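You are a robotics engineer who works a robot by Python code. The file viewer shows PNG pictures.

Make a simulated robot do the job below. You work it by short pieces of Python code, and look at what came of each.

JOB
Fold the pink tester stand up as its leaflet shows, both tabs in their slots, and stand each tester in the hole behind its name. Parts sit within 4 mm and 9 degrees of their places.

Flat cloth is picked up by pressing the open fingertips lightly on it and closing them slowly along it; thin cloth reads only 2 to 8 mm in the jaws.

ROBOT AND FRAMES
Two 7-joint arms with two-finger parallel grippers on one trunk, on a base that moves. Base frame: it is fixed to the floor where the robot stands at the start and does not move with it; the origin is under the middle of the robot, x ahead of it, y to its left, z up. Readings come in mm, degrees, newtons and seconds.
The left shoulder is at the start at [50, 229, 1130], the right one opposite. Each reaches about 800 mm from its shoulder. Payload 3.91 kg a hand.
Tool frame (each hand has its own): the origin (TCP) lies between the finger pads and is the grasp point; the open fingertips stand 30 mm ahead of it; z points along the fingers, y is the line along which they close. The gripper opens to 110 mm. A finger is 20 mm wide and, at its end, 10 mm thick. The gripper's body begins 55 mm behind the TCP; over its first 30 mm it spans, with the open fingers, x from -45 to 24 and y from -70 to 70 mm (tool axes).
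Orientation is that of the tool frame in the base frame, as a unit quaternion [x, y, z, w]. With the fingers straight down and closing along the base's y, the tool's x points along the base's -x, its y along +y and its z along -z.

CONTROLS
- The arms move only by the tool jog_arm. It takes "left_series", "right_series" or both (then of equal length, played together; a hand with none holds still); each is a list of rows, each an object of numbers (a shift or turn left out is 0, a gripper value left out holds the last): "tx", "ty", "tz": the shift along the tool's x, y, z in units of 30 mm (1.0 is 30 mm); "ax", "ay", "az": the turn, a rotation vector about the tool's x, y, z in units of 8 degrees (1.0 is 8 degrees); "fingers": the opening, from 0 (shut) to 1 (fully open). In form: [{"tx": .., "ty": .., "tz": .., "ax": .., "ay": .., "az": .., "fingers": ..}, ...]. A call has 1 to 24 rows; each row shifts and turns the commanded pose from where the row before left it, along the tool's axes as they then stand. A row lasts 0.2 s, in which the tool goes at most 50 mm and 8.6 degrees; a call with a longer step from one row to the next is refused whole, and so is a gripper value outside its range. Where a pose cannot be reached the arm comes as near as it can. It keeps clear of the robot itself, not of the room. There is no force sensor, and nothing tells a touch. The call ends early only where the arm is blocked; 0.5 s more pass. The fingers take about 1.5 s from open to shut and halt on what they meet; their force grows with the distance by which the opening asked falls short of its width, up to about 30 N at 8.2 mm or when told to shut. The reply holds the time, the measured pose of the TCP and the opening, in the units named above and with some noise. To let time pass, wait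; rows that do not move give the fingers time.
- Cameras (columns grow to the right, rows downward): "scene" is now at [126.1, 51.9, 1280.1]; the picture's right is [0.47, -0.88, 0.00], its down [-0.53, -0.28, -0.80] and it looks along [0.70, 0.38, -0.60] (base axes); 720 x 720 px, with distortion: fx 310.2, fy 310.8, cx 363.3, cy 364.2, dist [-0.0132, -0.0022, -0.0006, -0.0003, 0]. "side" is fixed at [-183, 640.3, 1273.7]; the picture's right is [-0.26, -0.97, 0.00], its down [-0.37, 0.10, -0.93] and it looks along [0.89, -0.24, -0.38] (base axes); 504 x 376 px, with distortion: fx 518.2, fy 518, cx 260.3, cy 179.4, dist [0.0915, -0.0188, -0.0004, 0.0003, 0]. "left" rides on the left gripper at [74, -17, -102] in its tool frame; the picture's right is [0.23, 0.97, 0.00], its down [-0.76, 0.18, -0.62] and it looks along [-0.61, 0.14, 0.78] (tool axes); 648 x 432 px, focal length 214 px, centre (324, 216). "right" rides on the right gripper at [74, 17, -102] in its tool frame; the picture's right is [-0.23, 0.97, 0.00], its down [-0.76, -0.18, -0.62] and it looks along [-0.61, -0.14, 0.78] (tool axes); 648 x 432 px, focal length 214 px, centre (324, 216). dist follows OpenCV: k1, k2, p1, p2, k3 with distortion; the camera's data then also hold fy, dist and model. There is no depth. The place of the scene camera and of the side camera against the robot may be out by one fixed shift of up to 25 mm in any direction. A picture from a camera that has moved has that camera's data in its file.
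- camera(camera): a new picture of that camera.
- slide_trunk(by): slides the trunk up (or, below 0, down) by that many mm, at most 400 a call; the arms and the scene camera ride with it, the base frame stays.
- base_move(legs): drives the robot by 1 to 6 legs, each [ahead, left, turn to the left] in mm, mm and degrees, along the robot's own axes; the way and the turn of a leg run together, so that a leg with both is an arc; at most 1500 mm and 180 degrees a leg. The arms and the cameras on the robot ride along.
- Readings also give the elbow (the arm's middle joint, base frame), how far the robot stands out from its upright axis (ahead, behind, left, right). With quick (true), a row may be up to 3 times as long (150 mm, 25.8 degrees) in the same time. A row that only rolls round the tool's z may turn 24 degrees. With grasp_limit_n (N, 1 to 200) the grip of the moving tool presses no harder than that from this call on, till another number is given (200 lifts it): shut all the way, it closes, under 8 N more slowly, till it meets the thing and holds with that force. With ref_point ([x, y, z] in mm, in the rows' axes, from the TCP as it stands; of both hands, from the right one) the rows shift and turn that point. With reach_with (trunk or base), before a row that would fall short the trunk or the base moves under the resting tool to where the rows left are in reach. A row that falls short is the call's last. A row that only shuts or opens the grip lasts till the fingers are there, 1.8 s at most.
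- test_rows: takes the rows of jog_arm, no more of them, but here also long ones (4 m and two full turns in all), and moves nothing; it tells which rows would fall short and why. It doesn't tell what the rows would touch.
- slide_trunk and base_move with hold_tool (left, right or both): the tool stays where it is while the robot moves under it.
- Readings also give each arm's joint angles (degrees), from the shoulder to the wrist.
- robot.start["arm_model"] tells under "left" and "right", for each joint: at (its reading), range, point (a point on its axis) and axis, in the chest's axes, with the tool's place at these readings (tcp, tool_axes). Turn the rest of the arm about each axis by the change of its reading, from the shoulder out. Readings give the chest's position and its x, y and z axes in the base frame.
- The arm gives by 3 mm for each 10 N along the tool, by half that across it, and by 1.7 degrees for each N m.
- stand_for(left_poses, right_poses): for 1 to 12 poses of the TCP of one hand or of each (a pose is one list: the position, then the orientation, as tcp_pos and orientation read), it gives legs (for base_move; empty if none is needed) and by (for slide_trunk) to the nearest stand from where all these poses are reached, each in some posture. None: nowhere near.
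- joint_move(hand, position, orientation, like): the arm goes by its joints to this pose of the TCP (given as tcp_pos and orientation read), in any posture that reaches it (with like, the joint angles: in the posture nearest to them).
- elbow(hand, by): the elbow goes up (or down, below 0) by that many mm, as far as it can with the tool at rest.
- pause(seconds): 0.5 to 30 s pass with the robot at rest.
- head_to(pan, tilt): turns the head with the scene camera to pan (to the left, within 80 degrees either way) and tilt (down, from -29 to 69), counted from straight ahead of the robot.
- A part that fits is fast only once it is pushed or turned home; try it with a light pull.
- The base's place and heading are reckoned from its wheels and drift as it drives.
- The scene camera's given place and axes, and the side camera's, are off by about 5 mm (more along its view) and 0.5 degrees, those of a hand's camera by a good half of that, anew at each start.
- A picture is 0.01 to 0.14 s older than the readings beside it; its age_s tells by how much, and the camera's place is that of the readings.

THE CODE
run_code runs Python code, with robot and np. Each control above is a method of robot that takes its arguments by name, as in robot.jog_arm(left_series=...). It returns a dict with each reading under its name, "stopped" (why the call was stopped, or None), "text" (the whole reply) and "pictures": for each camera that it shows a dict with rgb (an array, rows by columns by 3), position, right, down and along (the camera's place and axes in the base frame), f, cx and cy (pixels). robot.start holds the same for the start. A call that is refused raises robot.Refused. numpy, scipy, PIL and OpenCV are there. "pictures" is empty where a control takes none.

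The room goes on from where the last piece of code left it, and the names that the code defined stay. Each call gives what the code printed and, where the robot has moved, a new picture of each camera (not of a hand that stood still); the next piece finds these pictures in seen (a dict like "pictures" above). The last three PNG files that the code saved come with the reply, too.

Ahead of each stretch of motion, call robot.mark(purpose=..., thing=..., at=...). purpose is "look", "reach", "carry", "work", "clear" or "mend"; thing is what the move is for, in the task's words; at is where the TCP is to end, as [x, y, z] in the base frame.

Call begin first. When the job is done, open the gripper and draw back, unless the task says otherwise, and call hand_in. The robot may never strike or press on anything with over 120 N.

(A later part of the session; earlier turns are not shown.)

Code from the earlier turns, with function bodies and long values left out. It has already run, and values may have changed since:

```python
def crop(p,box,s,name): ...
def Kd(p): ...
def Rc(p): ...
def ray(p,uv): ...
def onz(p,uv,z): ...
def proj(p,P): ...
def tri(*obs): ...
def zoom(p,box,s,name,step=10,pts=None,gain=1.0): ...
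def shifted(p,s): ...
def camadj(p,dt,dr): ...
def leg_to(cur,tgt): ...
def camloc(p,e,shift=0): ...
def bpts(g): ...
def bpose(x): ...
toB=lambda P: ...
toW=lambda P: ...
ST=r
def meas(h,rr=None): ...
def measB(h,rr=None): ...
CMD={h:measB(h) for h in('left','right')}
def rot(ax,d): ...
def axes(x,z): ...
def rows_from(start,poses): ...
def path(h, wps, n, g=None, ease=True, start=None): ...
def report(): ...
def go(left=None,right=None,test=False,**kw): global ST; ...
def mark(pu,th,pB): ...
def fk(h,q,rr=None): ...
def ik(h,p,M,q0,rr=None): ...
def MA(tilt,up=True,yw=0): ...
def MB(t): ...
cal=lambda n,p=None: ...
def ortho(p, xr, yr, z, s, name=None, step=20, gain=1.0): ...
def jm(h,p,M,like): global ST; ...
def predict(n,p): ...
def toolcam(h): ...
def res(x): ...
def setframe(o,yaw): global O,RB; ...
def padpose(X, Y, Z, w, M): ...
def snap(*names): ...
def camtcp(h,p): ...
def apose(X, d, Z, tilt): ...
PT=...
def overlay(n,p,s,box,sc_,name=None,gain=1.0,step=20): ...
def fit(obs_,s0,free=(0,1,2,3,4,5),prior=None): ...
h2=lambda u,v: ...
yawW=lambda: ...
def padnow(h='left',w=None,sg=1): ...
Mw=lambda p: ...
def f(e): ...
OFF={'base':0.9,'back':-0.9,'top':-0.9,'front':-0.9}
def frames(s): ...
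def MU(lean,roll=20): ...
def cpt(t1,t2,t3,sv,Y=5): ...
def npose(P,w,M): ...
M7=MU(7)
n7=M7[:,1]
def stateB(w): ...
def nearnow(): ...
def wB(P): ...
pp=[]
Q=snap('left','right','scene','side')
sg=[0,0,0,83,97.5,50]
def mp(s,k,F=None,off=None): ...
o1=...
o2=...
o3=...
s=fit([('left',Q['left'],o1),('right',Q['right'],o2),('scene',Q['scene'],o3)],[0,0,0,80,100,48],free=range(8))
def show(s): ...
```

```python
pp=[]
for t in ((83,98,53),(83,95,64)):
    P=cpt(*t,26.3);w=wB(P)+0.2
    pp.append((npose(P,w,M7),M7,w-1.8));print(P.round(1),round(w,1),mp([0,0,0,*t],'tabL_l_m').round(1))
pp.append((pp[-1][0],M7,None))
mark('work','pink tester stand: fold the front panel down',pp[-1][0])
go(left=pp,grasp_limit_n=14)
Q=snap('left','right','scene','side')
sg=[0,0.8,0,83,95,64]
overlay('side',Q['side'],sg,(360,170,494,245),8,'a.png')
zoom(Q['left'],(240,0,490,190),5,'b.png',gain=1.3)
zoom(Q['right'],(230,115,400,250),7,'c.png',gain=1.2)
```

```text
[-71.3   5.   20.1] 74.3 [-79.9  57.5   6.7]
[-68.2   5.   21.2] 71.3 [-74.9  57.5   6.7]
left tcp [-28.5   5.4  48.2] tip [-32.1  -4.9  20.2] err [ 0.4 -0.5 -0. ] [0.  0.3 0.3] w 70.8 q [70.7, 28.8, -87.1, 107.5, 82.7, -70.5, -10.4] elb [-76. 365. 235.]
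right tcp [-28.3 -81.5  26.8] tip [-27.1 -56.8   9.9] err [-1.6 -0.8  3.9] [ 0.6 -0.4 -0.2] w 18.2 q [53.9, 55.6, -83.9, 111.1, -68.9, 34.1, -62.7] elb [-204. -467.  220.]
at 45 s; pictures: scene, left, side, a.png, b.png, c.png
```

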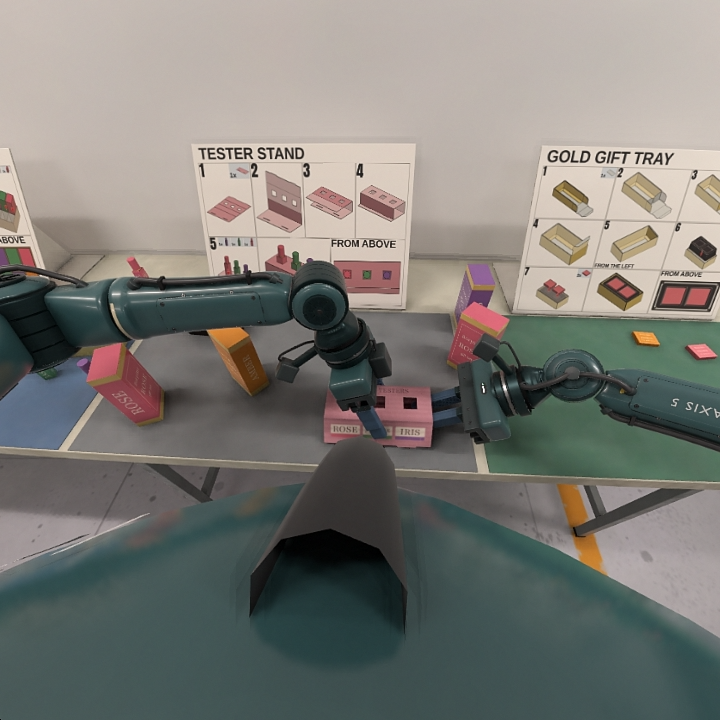

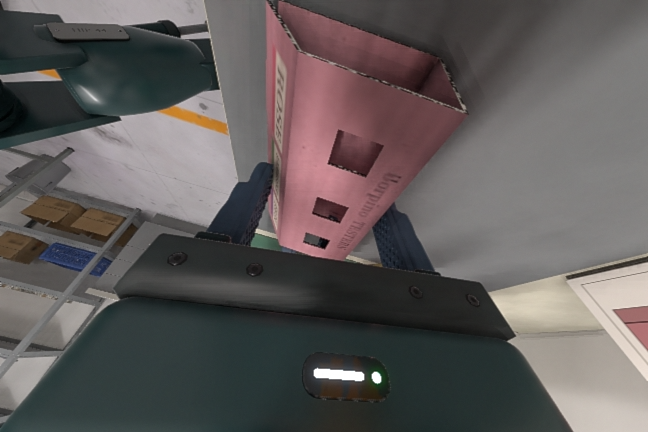

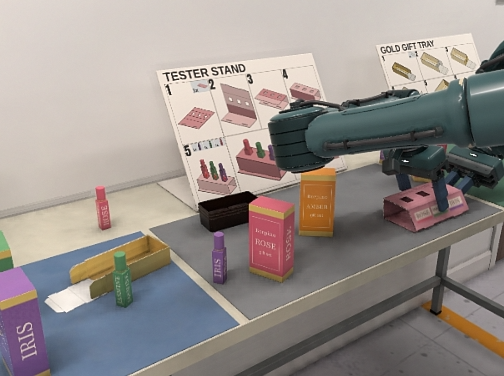

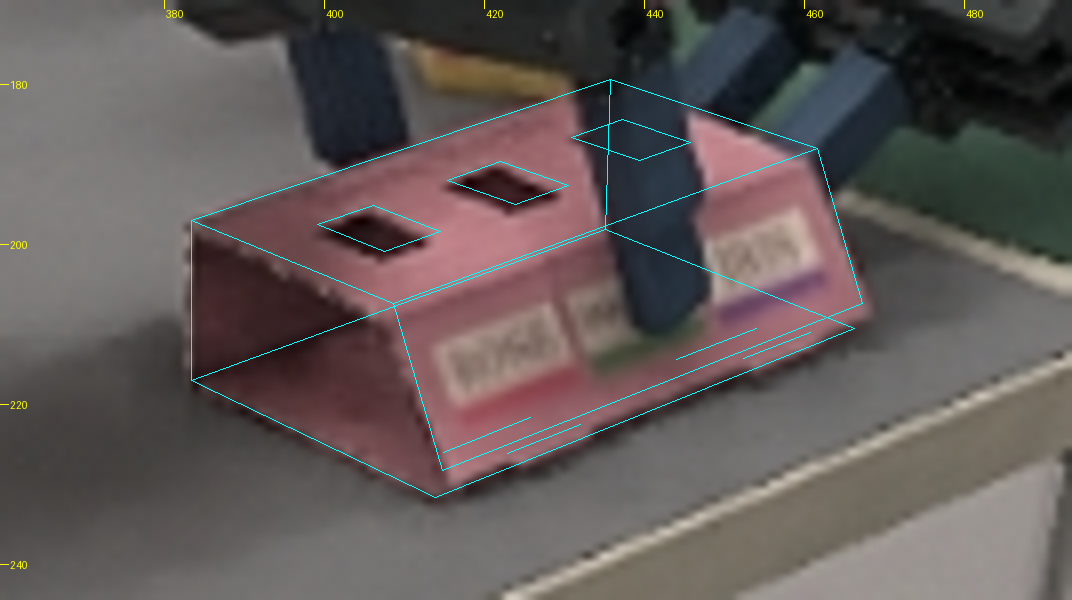

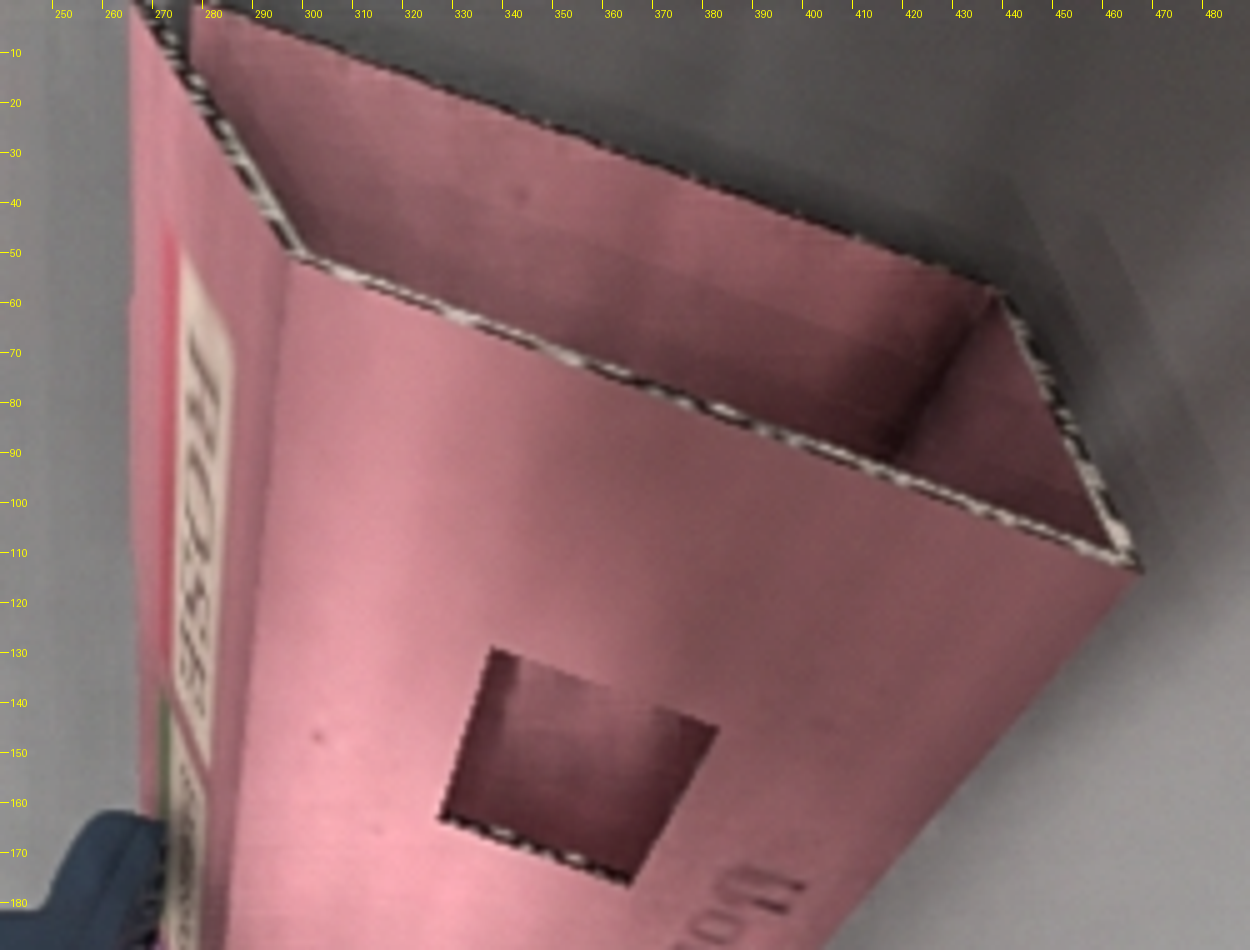

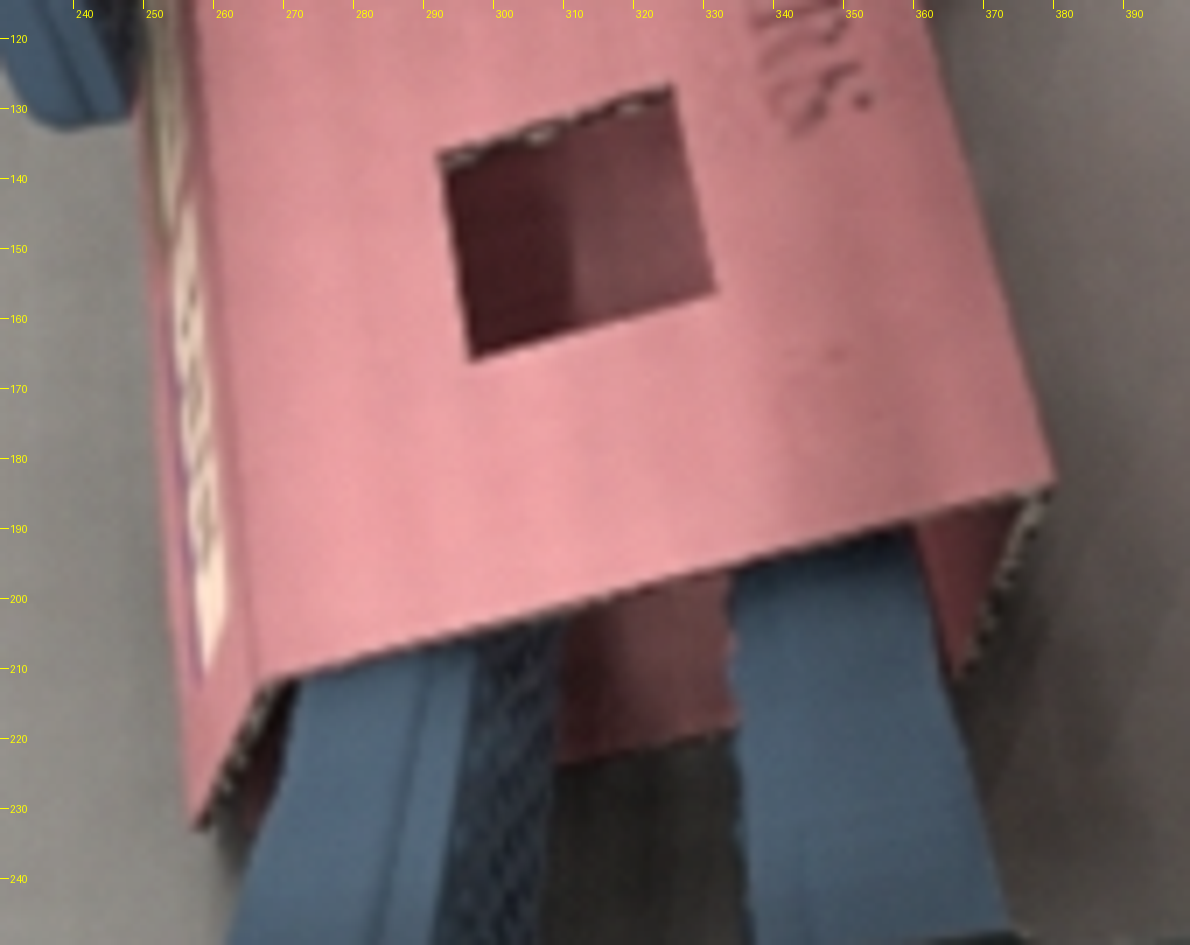

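```python
Q14=Q
o1=dict(c1L_m=(439,58),c2L_m=(465.5,111),c3L_m=(299.5,51),h1fl=(337.7,128.7),h1nl=(383.6,144.8),h1fr=(327.3,163.3),h1nr=(365.7,176.6))
o2=dict(FR=(256.7,233),c3R_m=(267.8,212),c2R_m=(378.3,184.7),c1R_m=(367,211),h3fl=(291.7,135.8),h3nl=(325.8,126.2),h3fr=(296.2,166.3),h3nr=(332.2,156.3))
o3=dict(FL=(415.3,230.3),FR=(468.5,209),c2L_m=(382.7,197.7))
s=fit([('left',Q['left'],o1),('right',Q['right'],o2),('side',Q['side'],o3)],[0,0.8,0,82,100,56],free=range(7),prior=[1,1,.5,60,60,60,1,1,1])
show(s)
```

```text
fit [-0.3  0.3  0.  82.2 99.8 54.6 -0.   0.   0. ] cost 6.9 n 18
{'c2R_m': array([  5.5, -79.5,  41.9]), 'c2L_m': array([ 5.3, 80.1, 41.8]), 'c3R_m': array([-54.7, -79.5,  39.8]), 'c3L_m': array([-54.8,  80.1,  39.8]), 'tabL_l_m': array([-78.1,  57.7,   4.6]), 'tabR_r_m': array([-78. , -57.3,   4.6]), 'slotL_l': array([-60.3,  60. ,   1.3]), 'slotR_r': array([-60.2, -59.6,   1.3]), 'NL': array([-74.2,  80. ,   1.3]), 'NR': array([-74.1, -79.6,   1.3])}
near corner [-67.9   5.   21.2] in front panel [22.8  4.8 -0.7]
at 45 s; pictures: none, as the robot has not moved
```

```python
P=np.array([-63.3,5,24.5]);w=wB(P)+0.2;print(w)
P1_=np.array([-66,5,23.2]);w1=wB(P1_)+0.2
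pp=[(npose(P1_,w1,M7),M7,w-1.5),(npose(P,w,M7),M7,None),(npose(P,w,M7),M7,None)]
go(left=pp,grasp_limit_n=12)
Q=snap('left','right','scene','side')
zoom(Q['scene'],(312,378,452,460),8,'a.png',gain=1.2)
zoom(Q['left'],(240,0,490,190),5,'b.png',gain=1.3)
zoom(Q['right'],(230,115,400,250),7,'c.png',gain=1.2)
```

```text
66.86522257495973
left tcp [-26.2   6.   52.1] tip [-30.   -4.2  24.1] err [0.  0.1 0.3] [ 0.   0.6 -0.2] w 66.7 q [71.0, 28.6, -86.8, 106.9, 83.5, -71.0, -11.2] elb [-75. 360. 235.]
right tcp [-27.9 -81.5  27.3] tip [-26.7 -56.8  10.4] err [-1.3 -0.8  4.4] [ 0.6 -0.4 -0.2] w 18.3 q [54.0, 55.6, -83.9, 111.1, -68.9, 34.2, -62.6] elb [-208. -468.  218.]
at 46 s; pictures: scene, left, side, a.png, b.png, c.png
```

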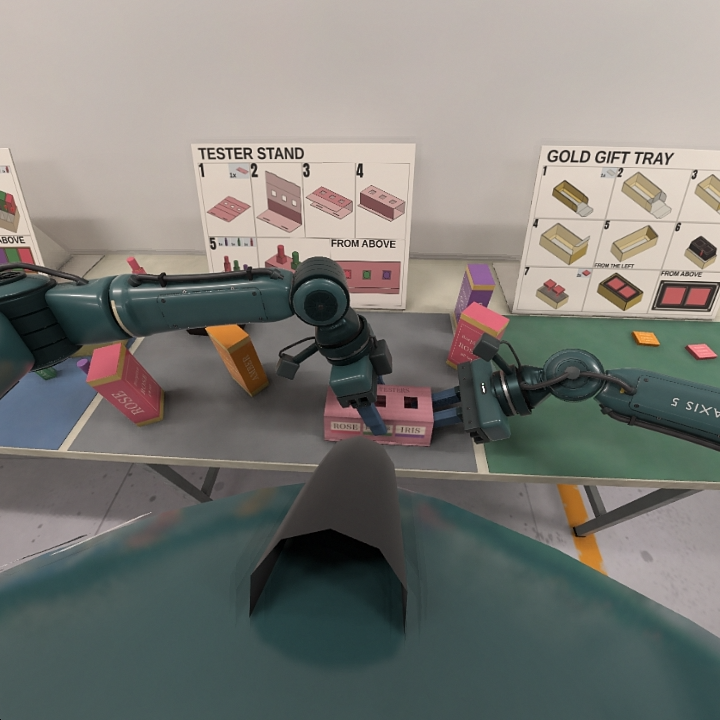

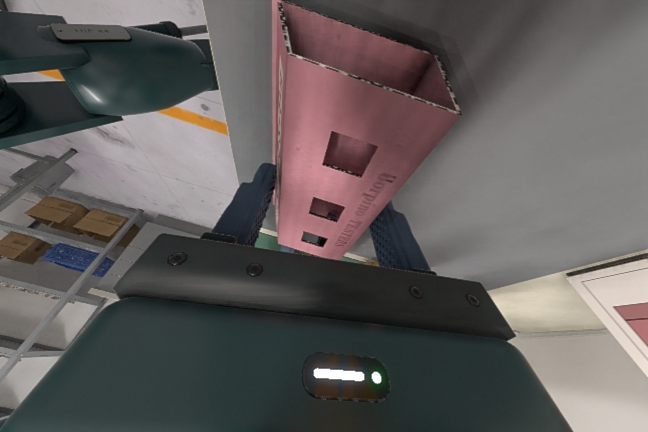

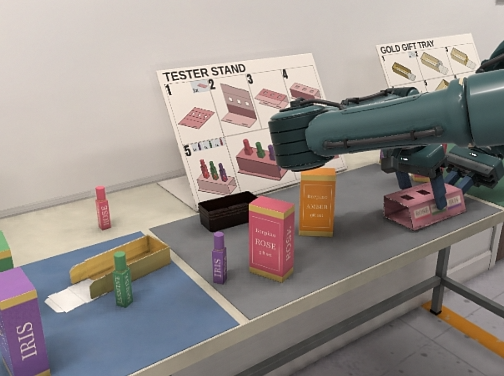

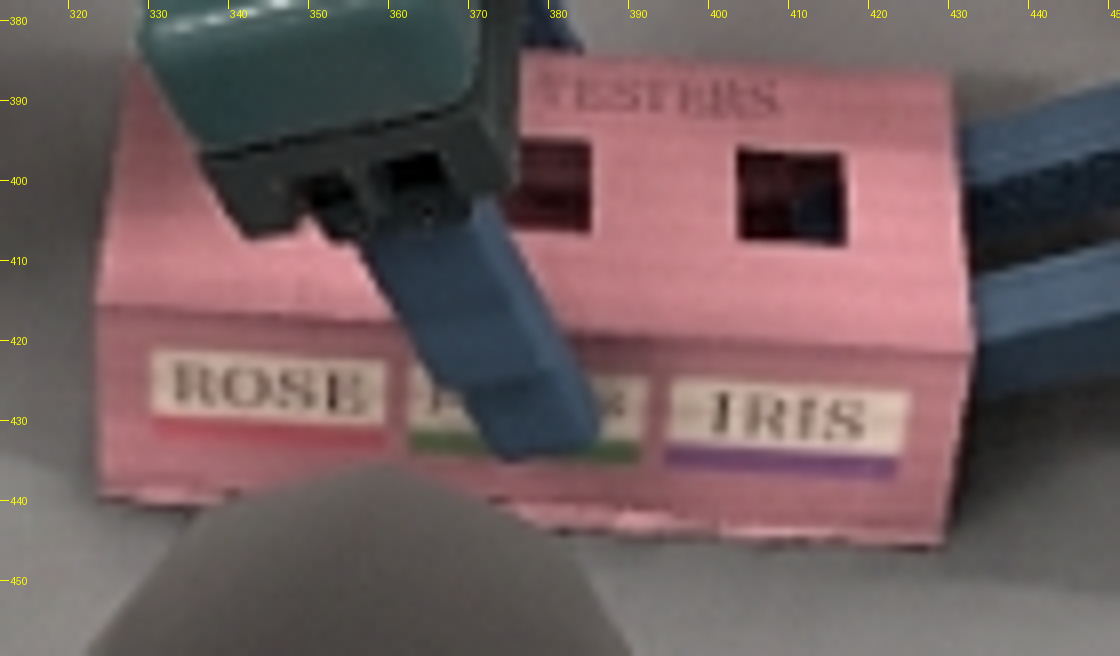

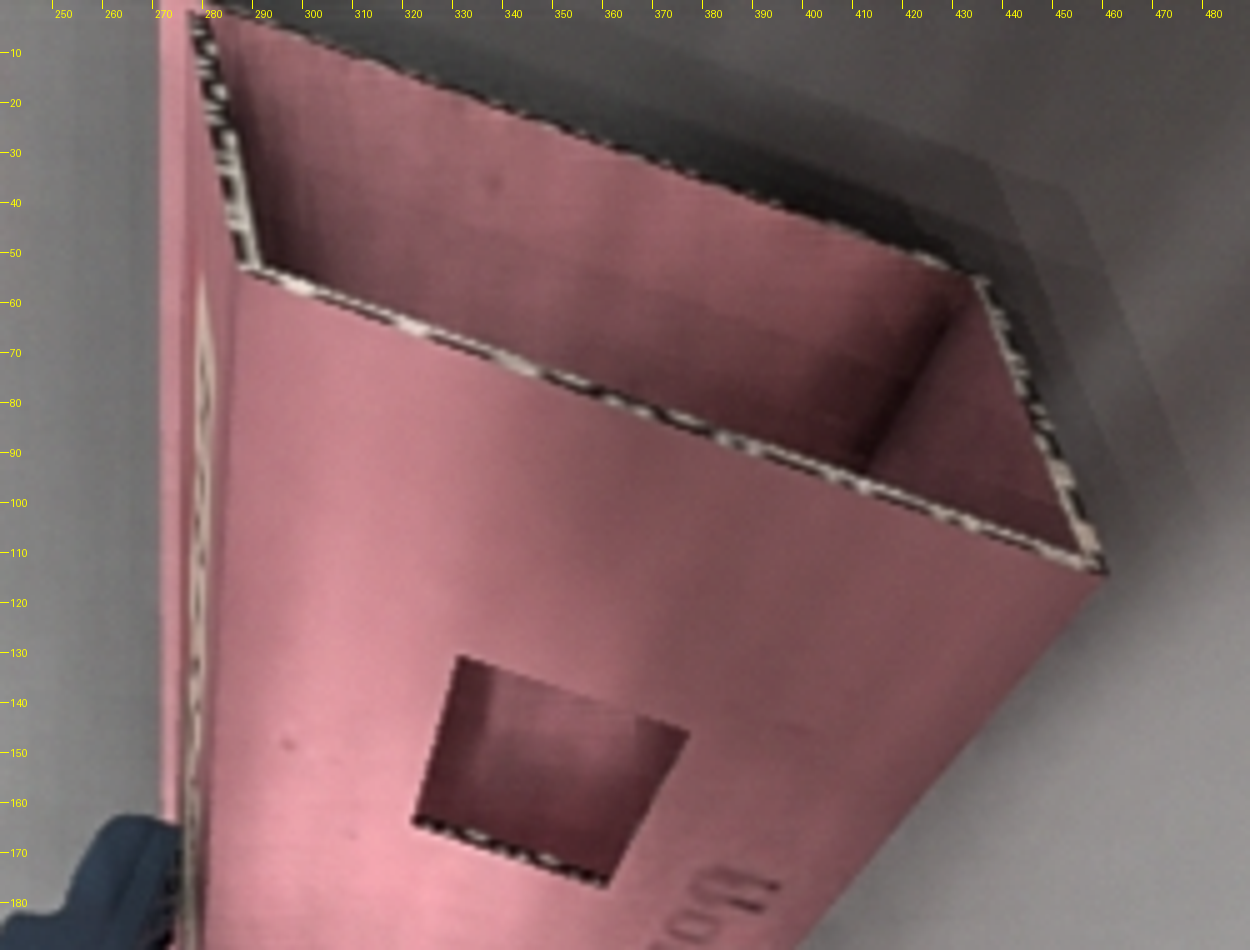

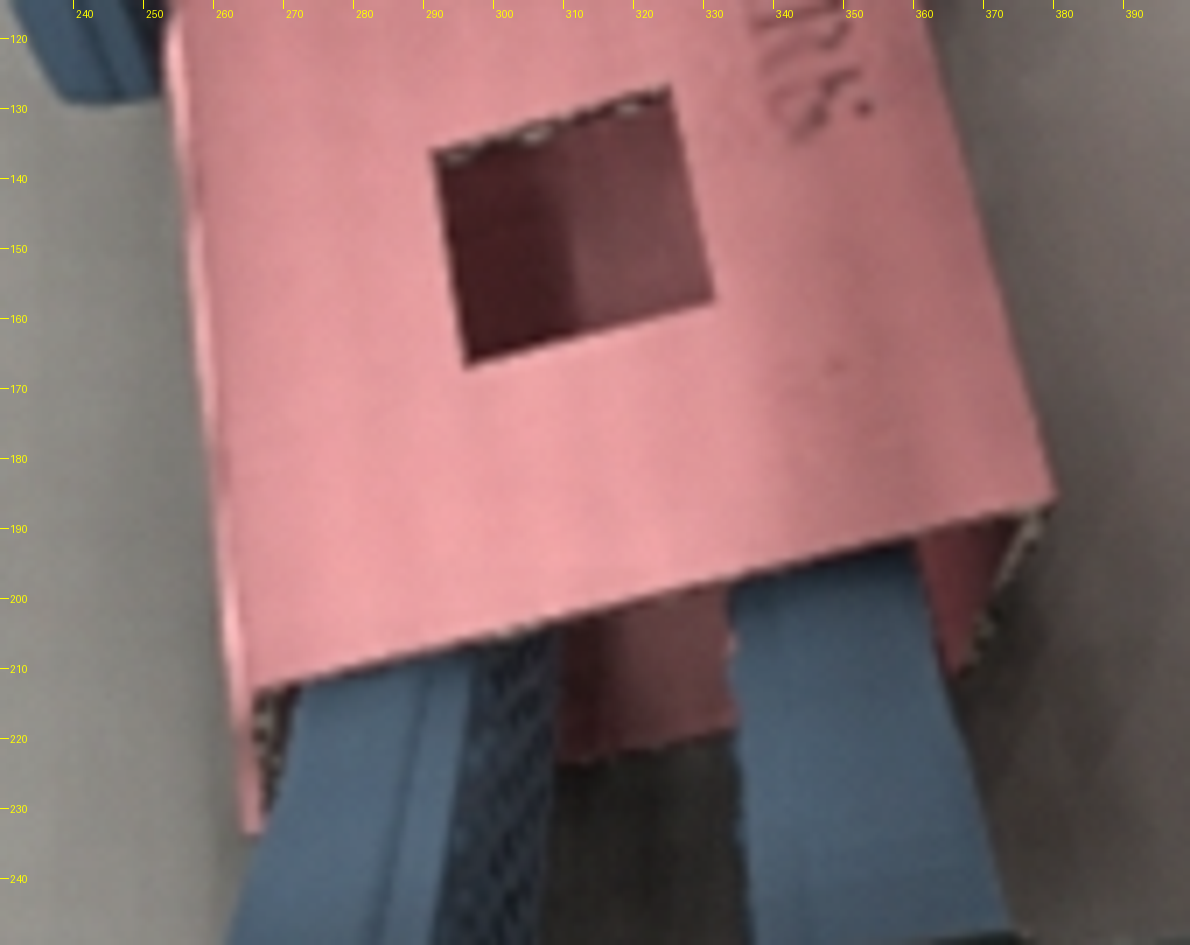

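```python
Q15=Q
o1=dict(c1L_m=(434.5,55.5),c2L_m=(458.5,112),c3L_m=(289.3,53),FL_m=(279.3,2),h1fl=(331,130.2),h1nl=(377.6,146),h1fr=(321.7,164.3),h1nr=(361,177.2))
o2=dict(c3R_m=(266.7,213.3),c2R_m=(378.5,186.7),c1R_m=(367,211),NR=(264.3,233.6),h3fl=(290.7,135.5),h3nl=(325.4,126.2),h3fr=(295.6,167.3),h3nr=(331.8,157.3))
o3=dict(NL=(323.7,439.5),NR=(429.5,445.3),c3L=(323.3,415),c3R=(433.2,421.7),c2R=(430.5,386.6),h3nl=(403.6,395.7),h3nr=(417,396.4),h3fl=(403.6,407.5),h3fr=(417.4,408.1))
s=fit([('left',Q['left'],o1),('right',Q['right'],o2),('scene',Q['scene'],o3)],[0,0.8,0,82,98,70],free=range(9),prior=[2,2,1,60,60,60,2,2,2])
show(s)
overlay('left',Q['left'],s,(240,0,490,190),5,'a.png')
```

```text
fit [ 0.   0.7 -0.1 82.3 98.8 66.6  1.4  0.4  1.4] cost 6.4 n 25
{'c2R_m': array([  5.8, -80.1,  41.2]), 'c2L_m': array([ 6.1, 79.4, 45.2]), 'c3R_m': array([-54.4, -80. ,  40.4]), 'c3L_m': array([-54.1,  79.5,  44.4]), 'tabL_l_m': array([-70.4,  58.3,   4.9]), 'tabR_r_m': array([-70.6, -56.7,   2. ]), 'slotL_l': array([-59.7,  60.5,   4.6]), 'slotR_r': array([-60. , -59. ,   1.6]), 'NL': array([-73.6,  80.6,   5.2]), 'NR': array([-73.9, -79. ,   1.2])}
near corner [-63.2   5.   24.5] in front panel [20.1  4.8 -1.3]
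at 46 s; pictures: a.png
```

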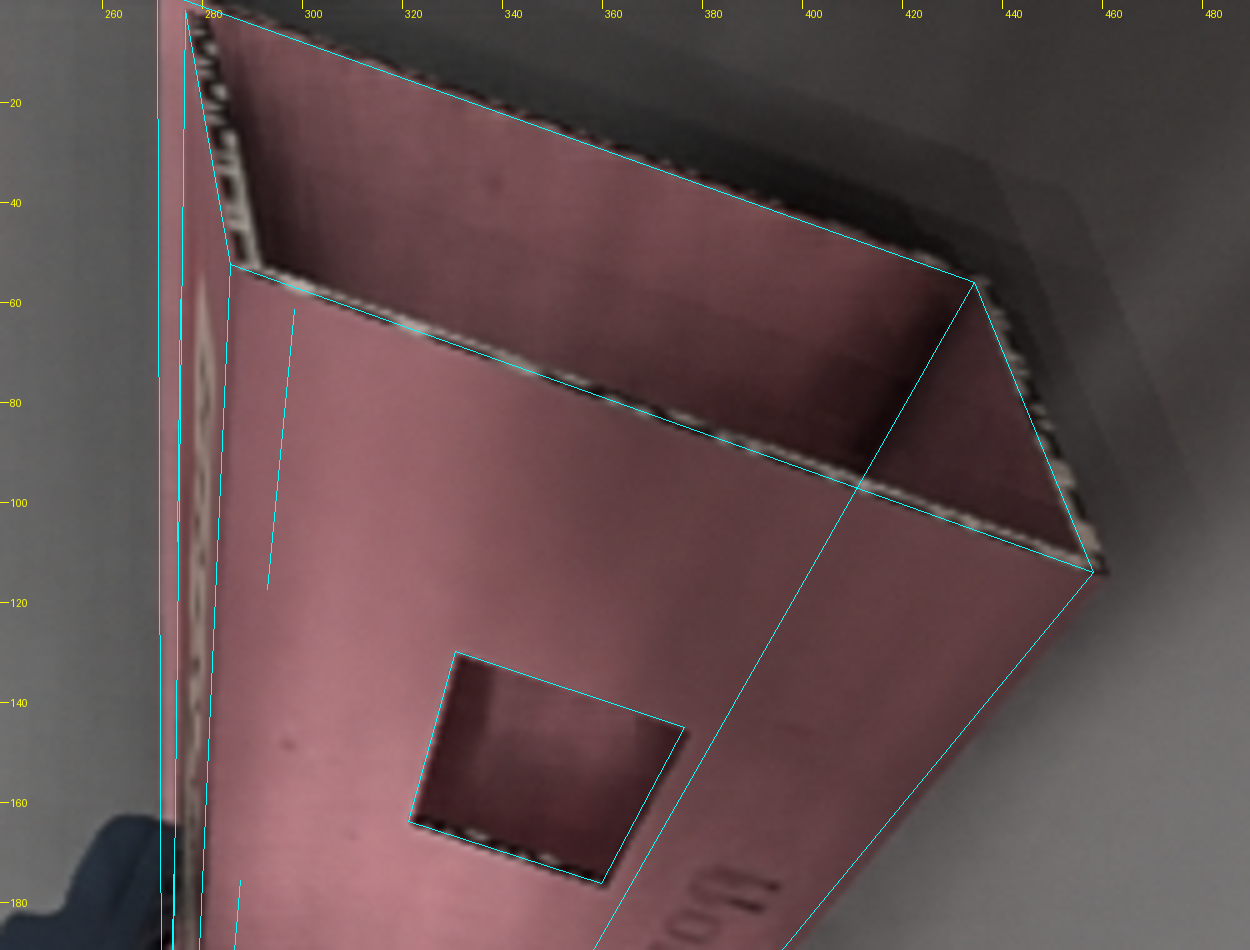

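```python
def fpose(lean,Zf,w,dx=0):
    M=MU(lean);n=M[:,1];up=np.array([-n[2],0,n[0]])
    P=np.array([dx,5,0.4])+0.9*n+up*(Zf-0.4)/up[2]
    return P-M@np.array([10,w/2,30.]),M
print(CMD['left'][0],fpose(7,16.4,66.9)[0])
pp=[]
for lean,Zf,wa,wc in ((5.5,15.5,66.7,None),(3.5,14.8,65,62.2),(1.5,14.5,63.5,None),(0,14.3,62.3,59),(0,14.2,61.8,None),(0,14.2,61.8,None)):
    p,M=fpose(lean,Zf,wa);pp.append((p,M,wc))
mark('work','pink tester stand: tabs into their slots',pp[-1][0])
go(left=pp,grasp_limit_n=13)
Q=snap('left','right','scene','side')
zoom(Q['scene'],(312,378,452,460),8,'a.png',gain=1.2)
zoom(Q['left'],(240,0,490,190),5,'b.png',gain=1.3)
zoom(Q['right'],(230,115,400,250),7,'c.png',gain=1.2)
```

```text
[-26.26   5.86  51.8 ] [-26.49   5.86  51.74]
left tcp [-30.1   5.4  50.6] tip [-31.   -4.9  22.4] err [-0.1 -0.4  4.8] [-0.1  1.8  0.1] w 67.1 q [71.0, 29.6, -88.1, 111.6, 76.2, -69.3, -7.1] elb [-79. 365. 237.]
right tcp [-26.5 -81.   28.1] tip [-25.2 -56.2  11.2] err [ 0.2 -0.3  5.2] [ 0.8 -0.6 -0.1] w 18.3 q [54.0, 55.6, -84.0, 111.2, -69.1, 34.0, -62.6] elb [-208. -468.  218.]
at 48 s; pictures: scene, left, side, a.png, b.png, c.png
```

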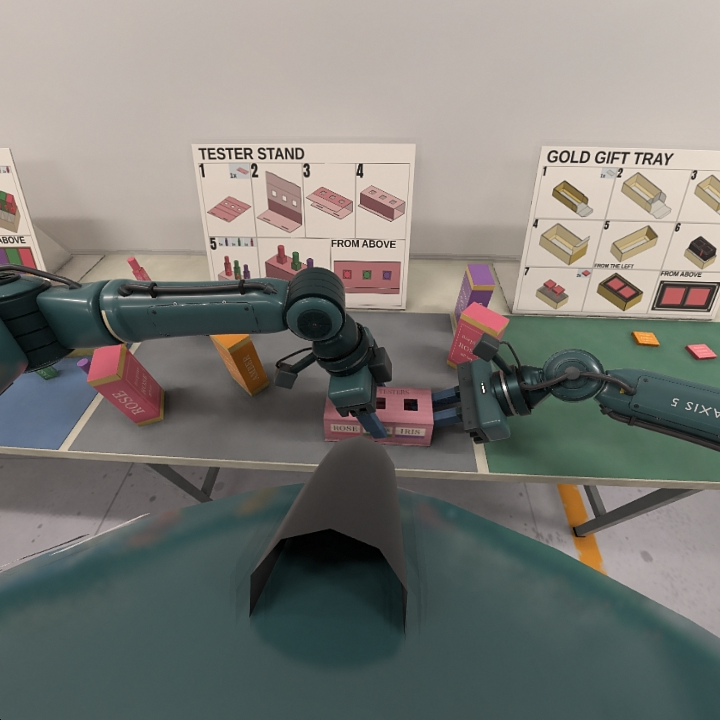

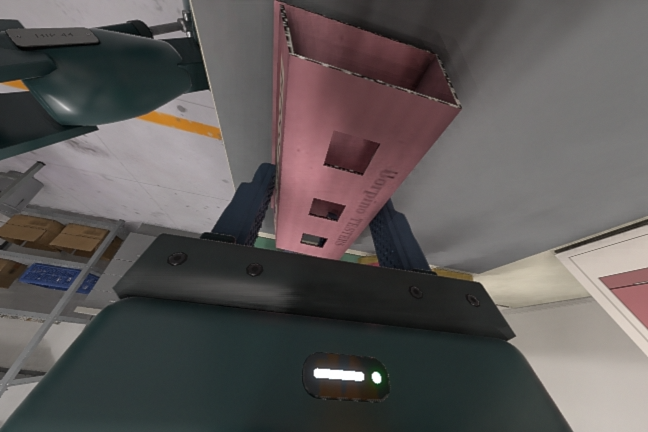

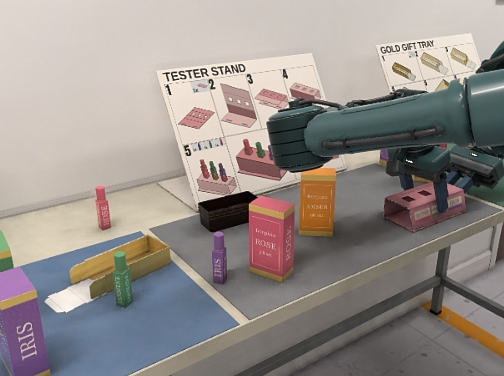

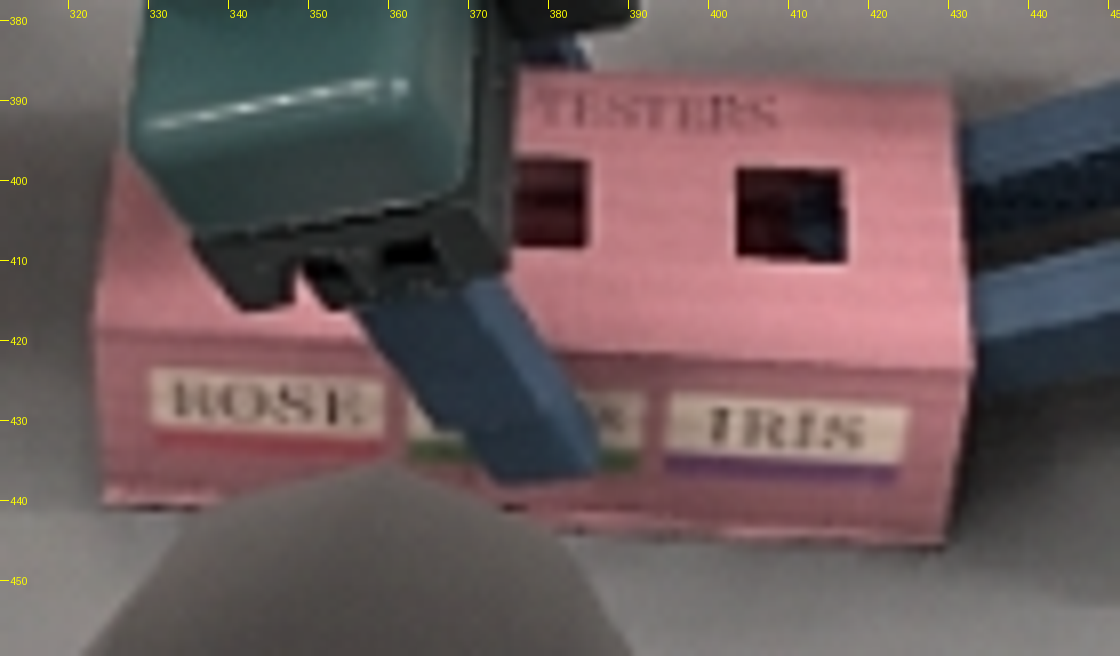

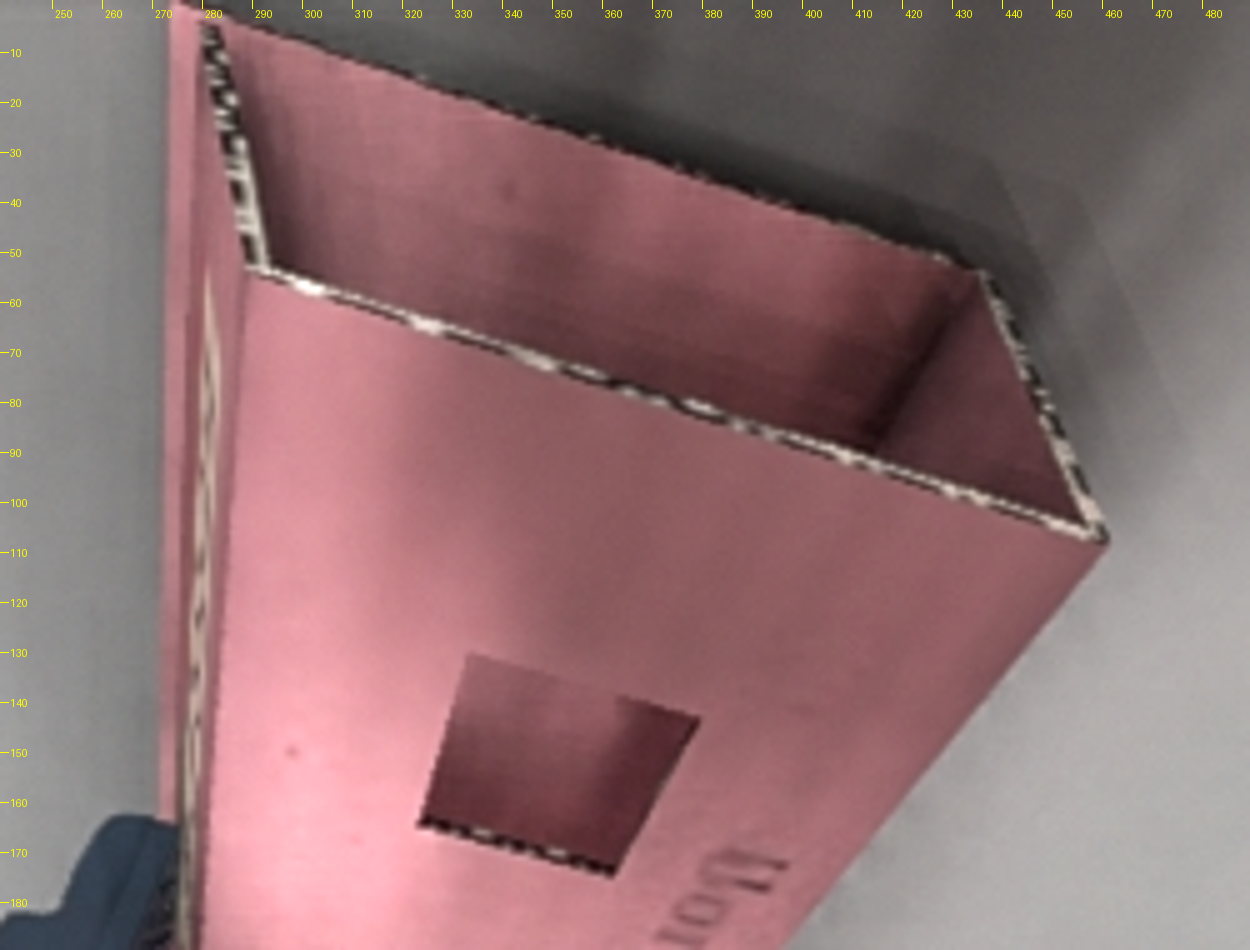

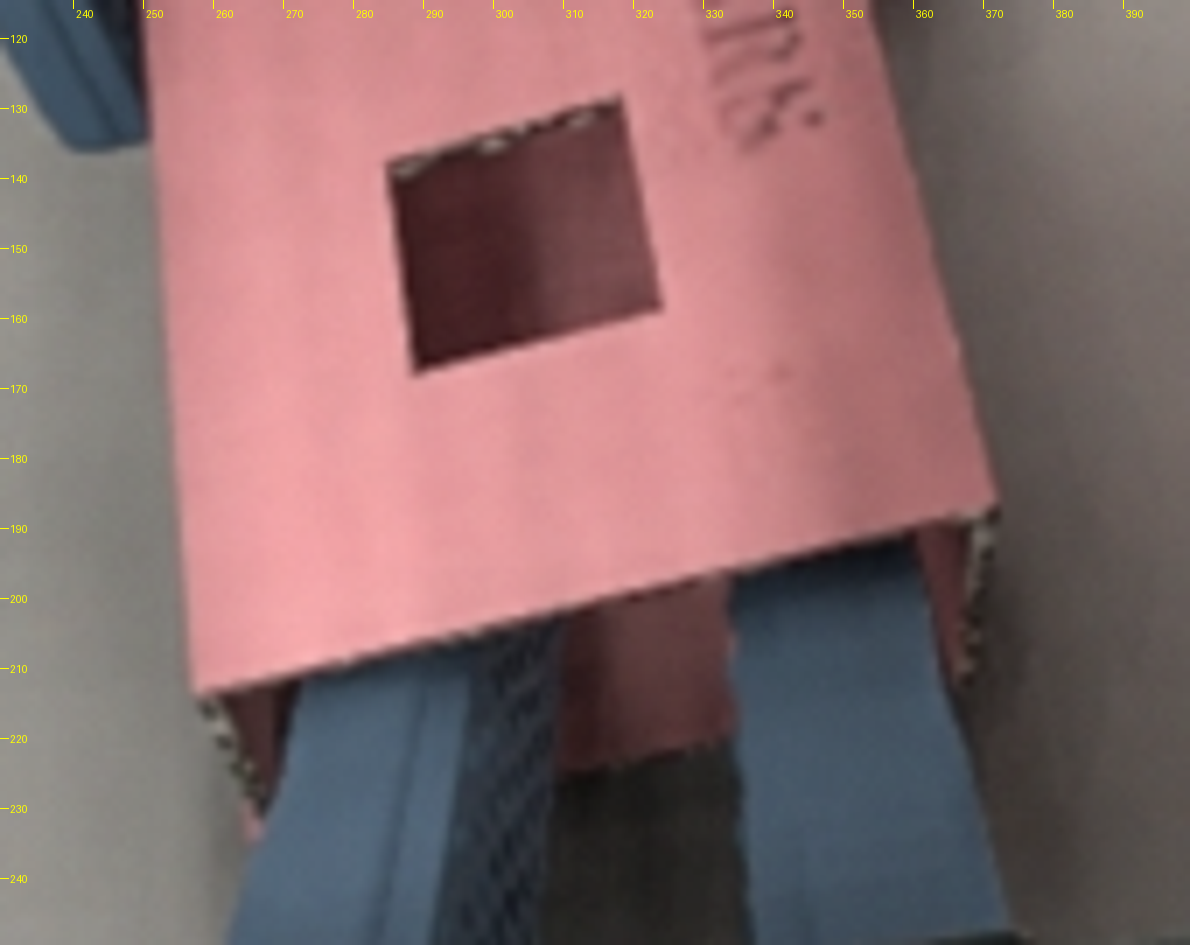

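```python
Q16=Q
o1=dict(c1L_m=(435,54),c2L_m=(459,106),c3L_m=(291,53),FL_m=(281,4),NL_m=(273.5,-0.5),h1fl=(333,130),h1nl=(380,143),h1fr=(322.5,164.7),h1nr=(362.3,175.3))
o2=dict(c3R_m=(258.8,214),c2R_m=(370.3,187.5),c1R_m=(367,211.5),NR=(265,234.6),h3fl=(284.3,137.2),h3nl=(318.4,127.7),h3fr=(288.2,168.5),h3nr=(324.4,158.7))
o3=dict(NL=(324.3,440),NR=(429.5,445.3),c3L=(322.7,418),c3R=(433.2,423.7),c2R=(430.5,388.3),h3nl=(403.4,398.2),h3nr=(417,398.7),h3fl=(403.4,409.7),h3fr=(417.4,410.4))
s=fit([('left',Q['left'],o1),('right',Q['right'],o2),('scene',Q['scene'],o3)],[0,0.8,0,88,92,75],free=range(9),prior=[2,2,1,60,60,60,2,2,2])
show(s)
for nm,(p,M) in (('meas',measB('left')),('cam',camtcp('left',Q['left'])),('fk',fk('left',ST['left_joint angles'])[:2])):
    print(nm,(p+M@[10,-33.5,30]).round(1),(p+M@[10,33.5,30]).round(1))
```

```text
fit [ 0.2  0.9 -0.3 87.5 93.2 72.3  0.  -0.6  0.5] cost 7.1 n 26
{'c2R_m': array([  1.2, -78.9,  42.7]), 'c2L_m': array([ 2. , 80.7, 42.7]), 'c3R_m': array([-58.9, -78.6,  41.3]), 'c3L_m': array([-58.2,  81. ,  41.4]), 'tabL_l_m': array([-70.2,  58.8,   0.9]), 'tabR_r_m': array([-70.8, -56.2,   0.8]), 'slotL_l': array([-59.4,  61. ,   1.2]), 'slotR_r': array([-60. , -58.6,   1.2]), 'NL': array([-73.2,  81.1,   1.1]), 'NR': array([-73.9, -78.5,   1.1])}
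near corner [-63.5   5.   14.2] in front panel [27.4  3.8  2.9]
meas [-64.6   4.4  20.1] [ 2.4  4.6 18. ]
cam [-65.8   6.3  19. ] [ 1.2  6.3 17. ]
fk [-65.    5.   20.6] [ 2.   5.  18.5]
at 48 s; pictures: none, as the robot has not moved
```

```python
pp=[]
for lean,Zf,wa in ((1.8,16.3,66),(3.6,17.4,64.5),(5,17.8,63),(5,17.8,62),(5,17.8,62),(5,17.8,62)):
    p,M=fpose(lean,Zf,wa);pp.append((p,M,None))
mark('mend','pink tester stand: tabs into their slots',pp[-1][0])
go(left=pp,grasp_limit_n=12)
def views():
    global Q
    Q=snap('left','right','scene','side')
    zoom(Q['scene'],(312,378,452,460),8,'a.png',gain=1.2)
    zoom(Q['left'],(240,0,490,190),5,'b.png',gain=1.3)
    zoom(Q['right'],(230,115,400,250),7,'c.png',gain=1.2)
views()
```

```text
left tcp [-25.1   6.7  50.9] tip [-27.7  -3.5  22.8] err [ 0.6  0.8 -1. ] [0.1 0.2 0. ] w 61.4 q [71.0, 29.0, -87.0, 108.4, 80.8, -70.4, -9.9] elb [-78. 367. 242.]
right tcp [-27.5 -80.9  26.7] tip [-26.4 -56.2   9.7] err [-0.8 -0.2  3.8] [ 0.5 -0.4  0. ] w 18.3 q [54.0, 55.5, -84.0, 111.1, -69.0, 34.1, -62.5] elb [-209. -470.  217.]
at 49 s; pictures: scene, left, side, a.png, b.png, c.png
```

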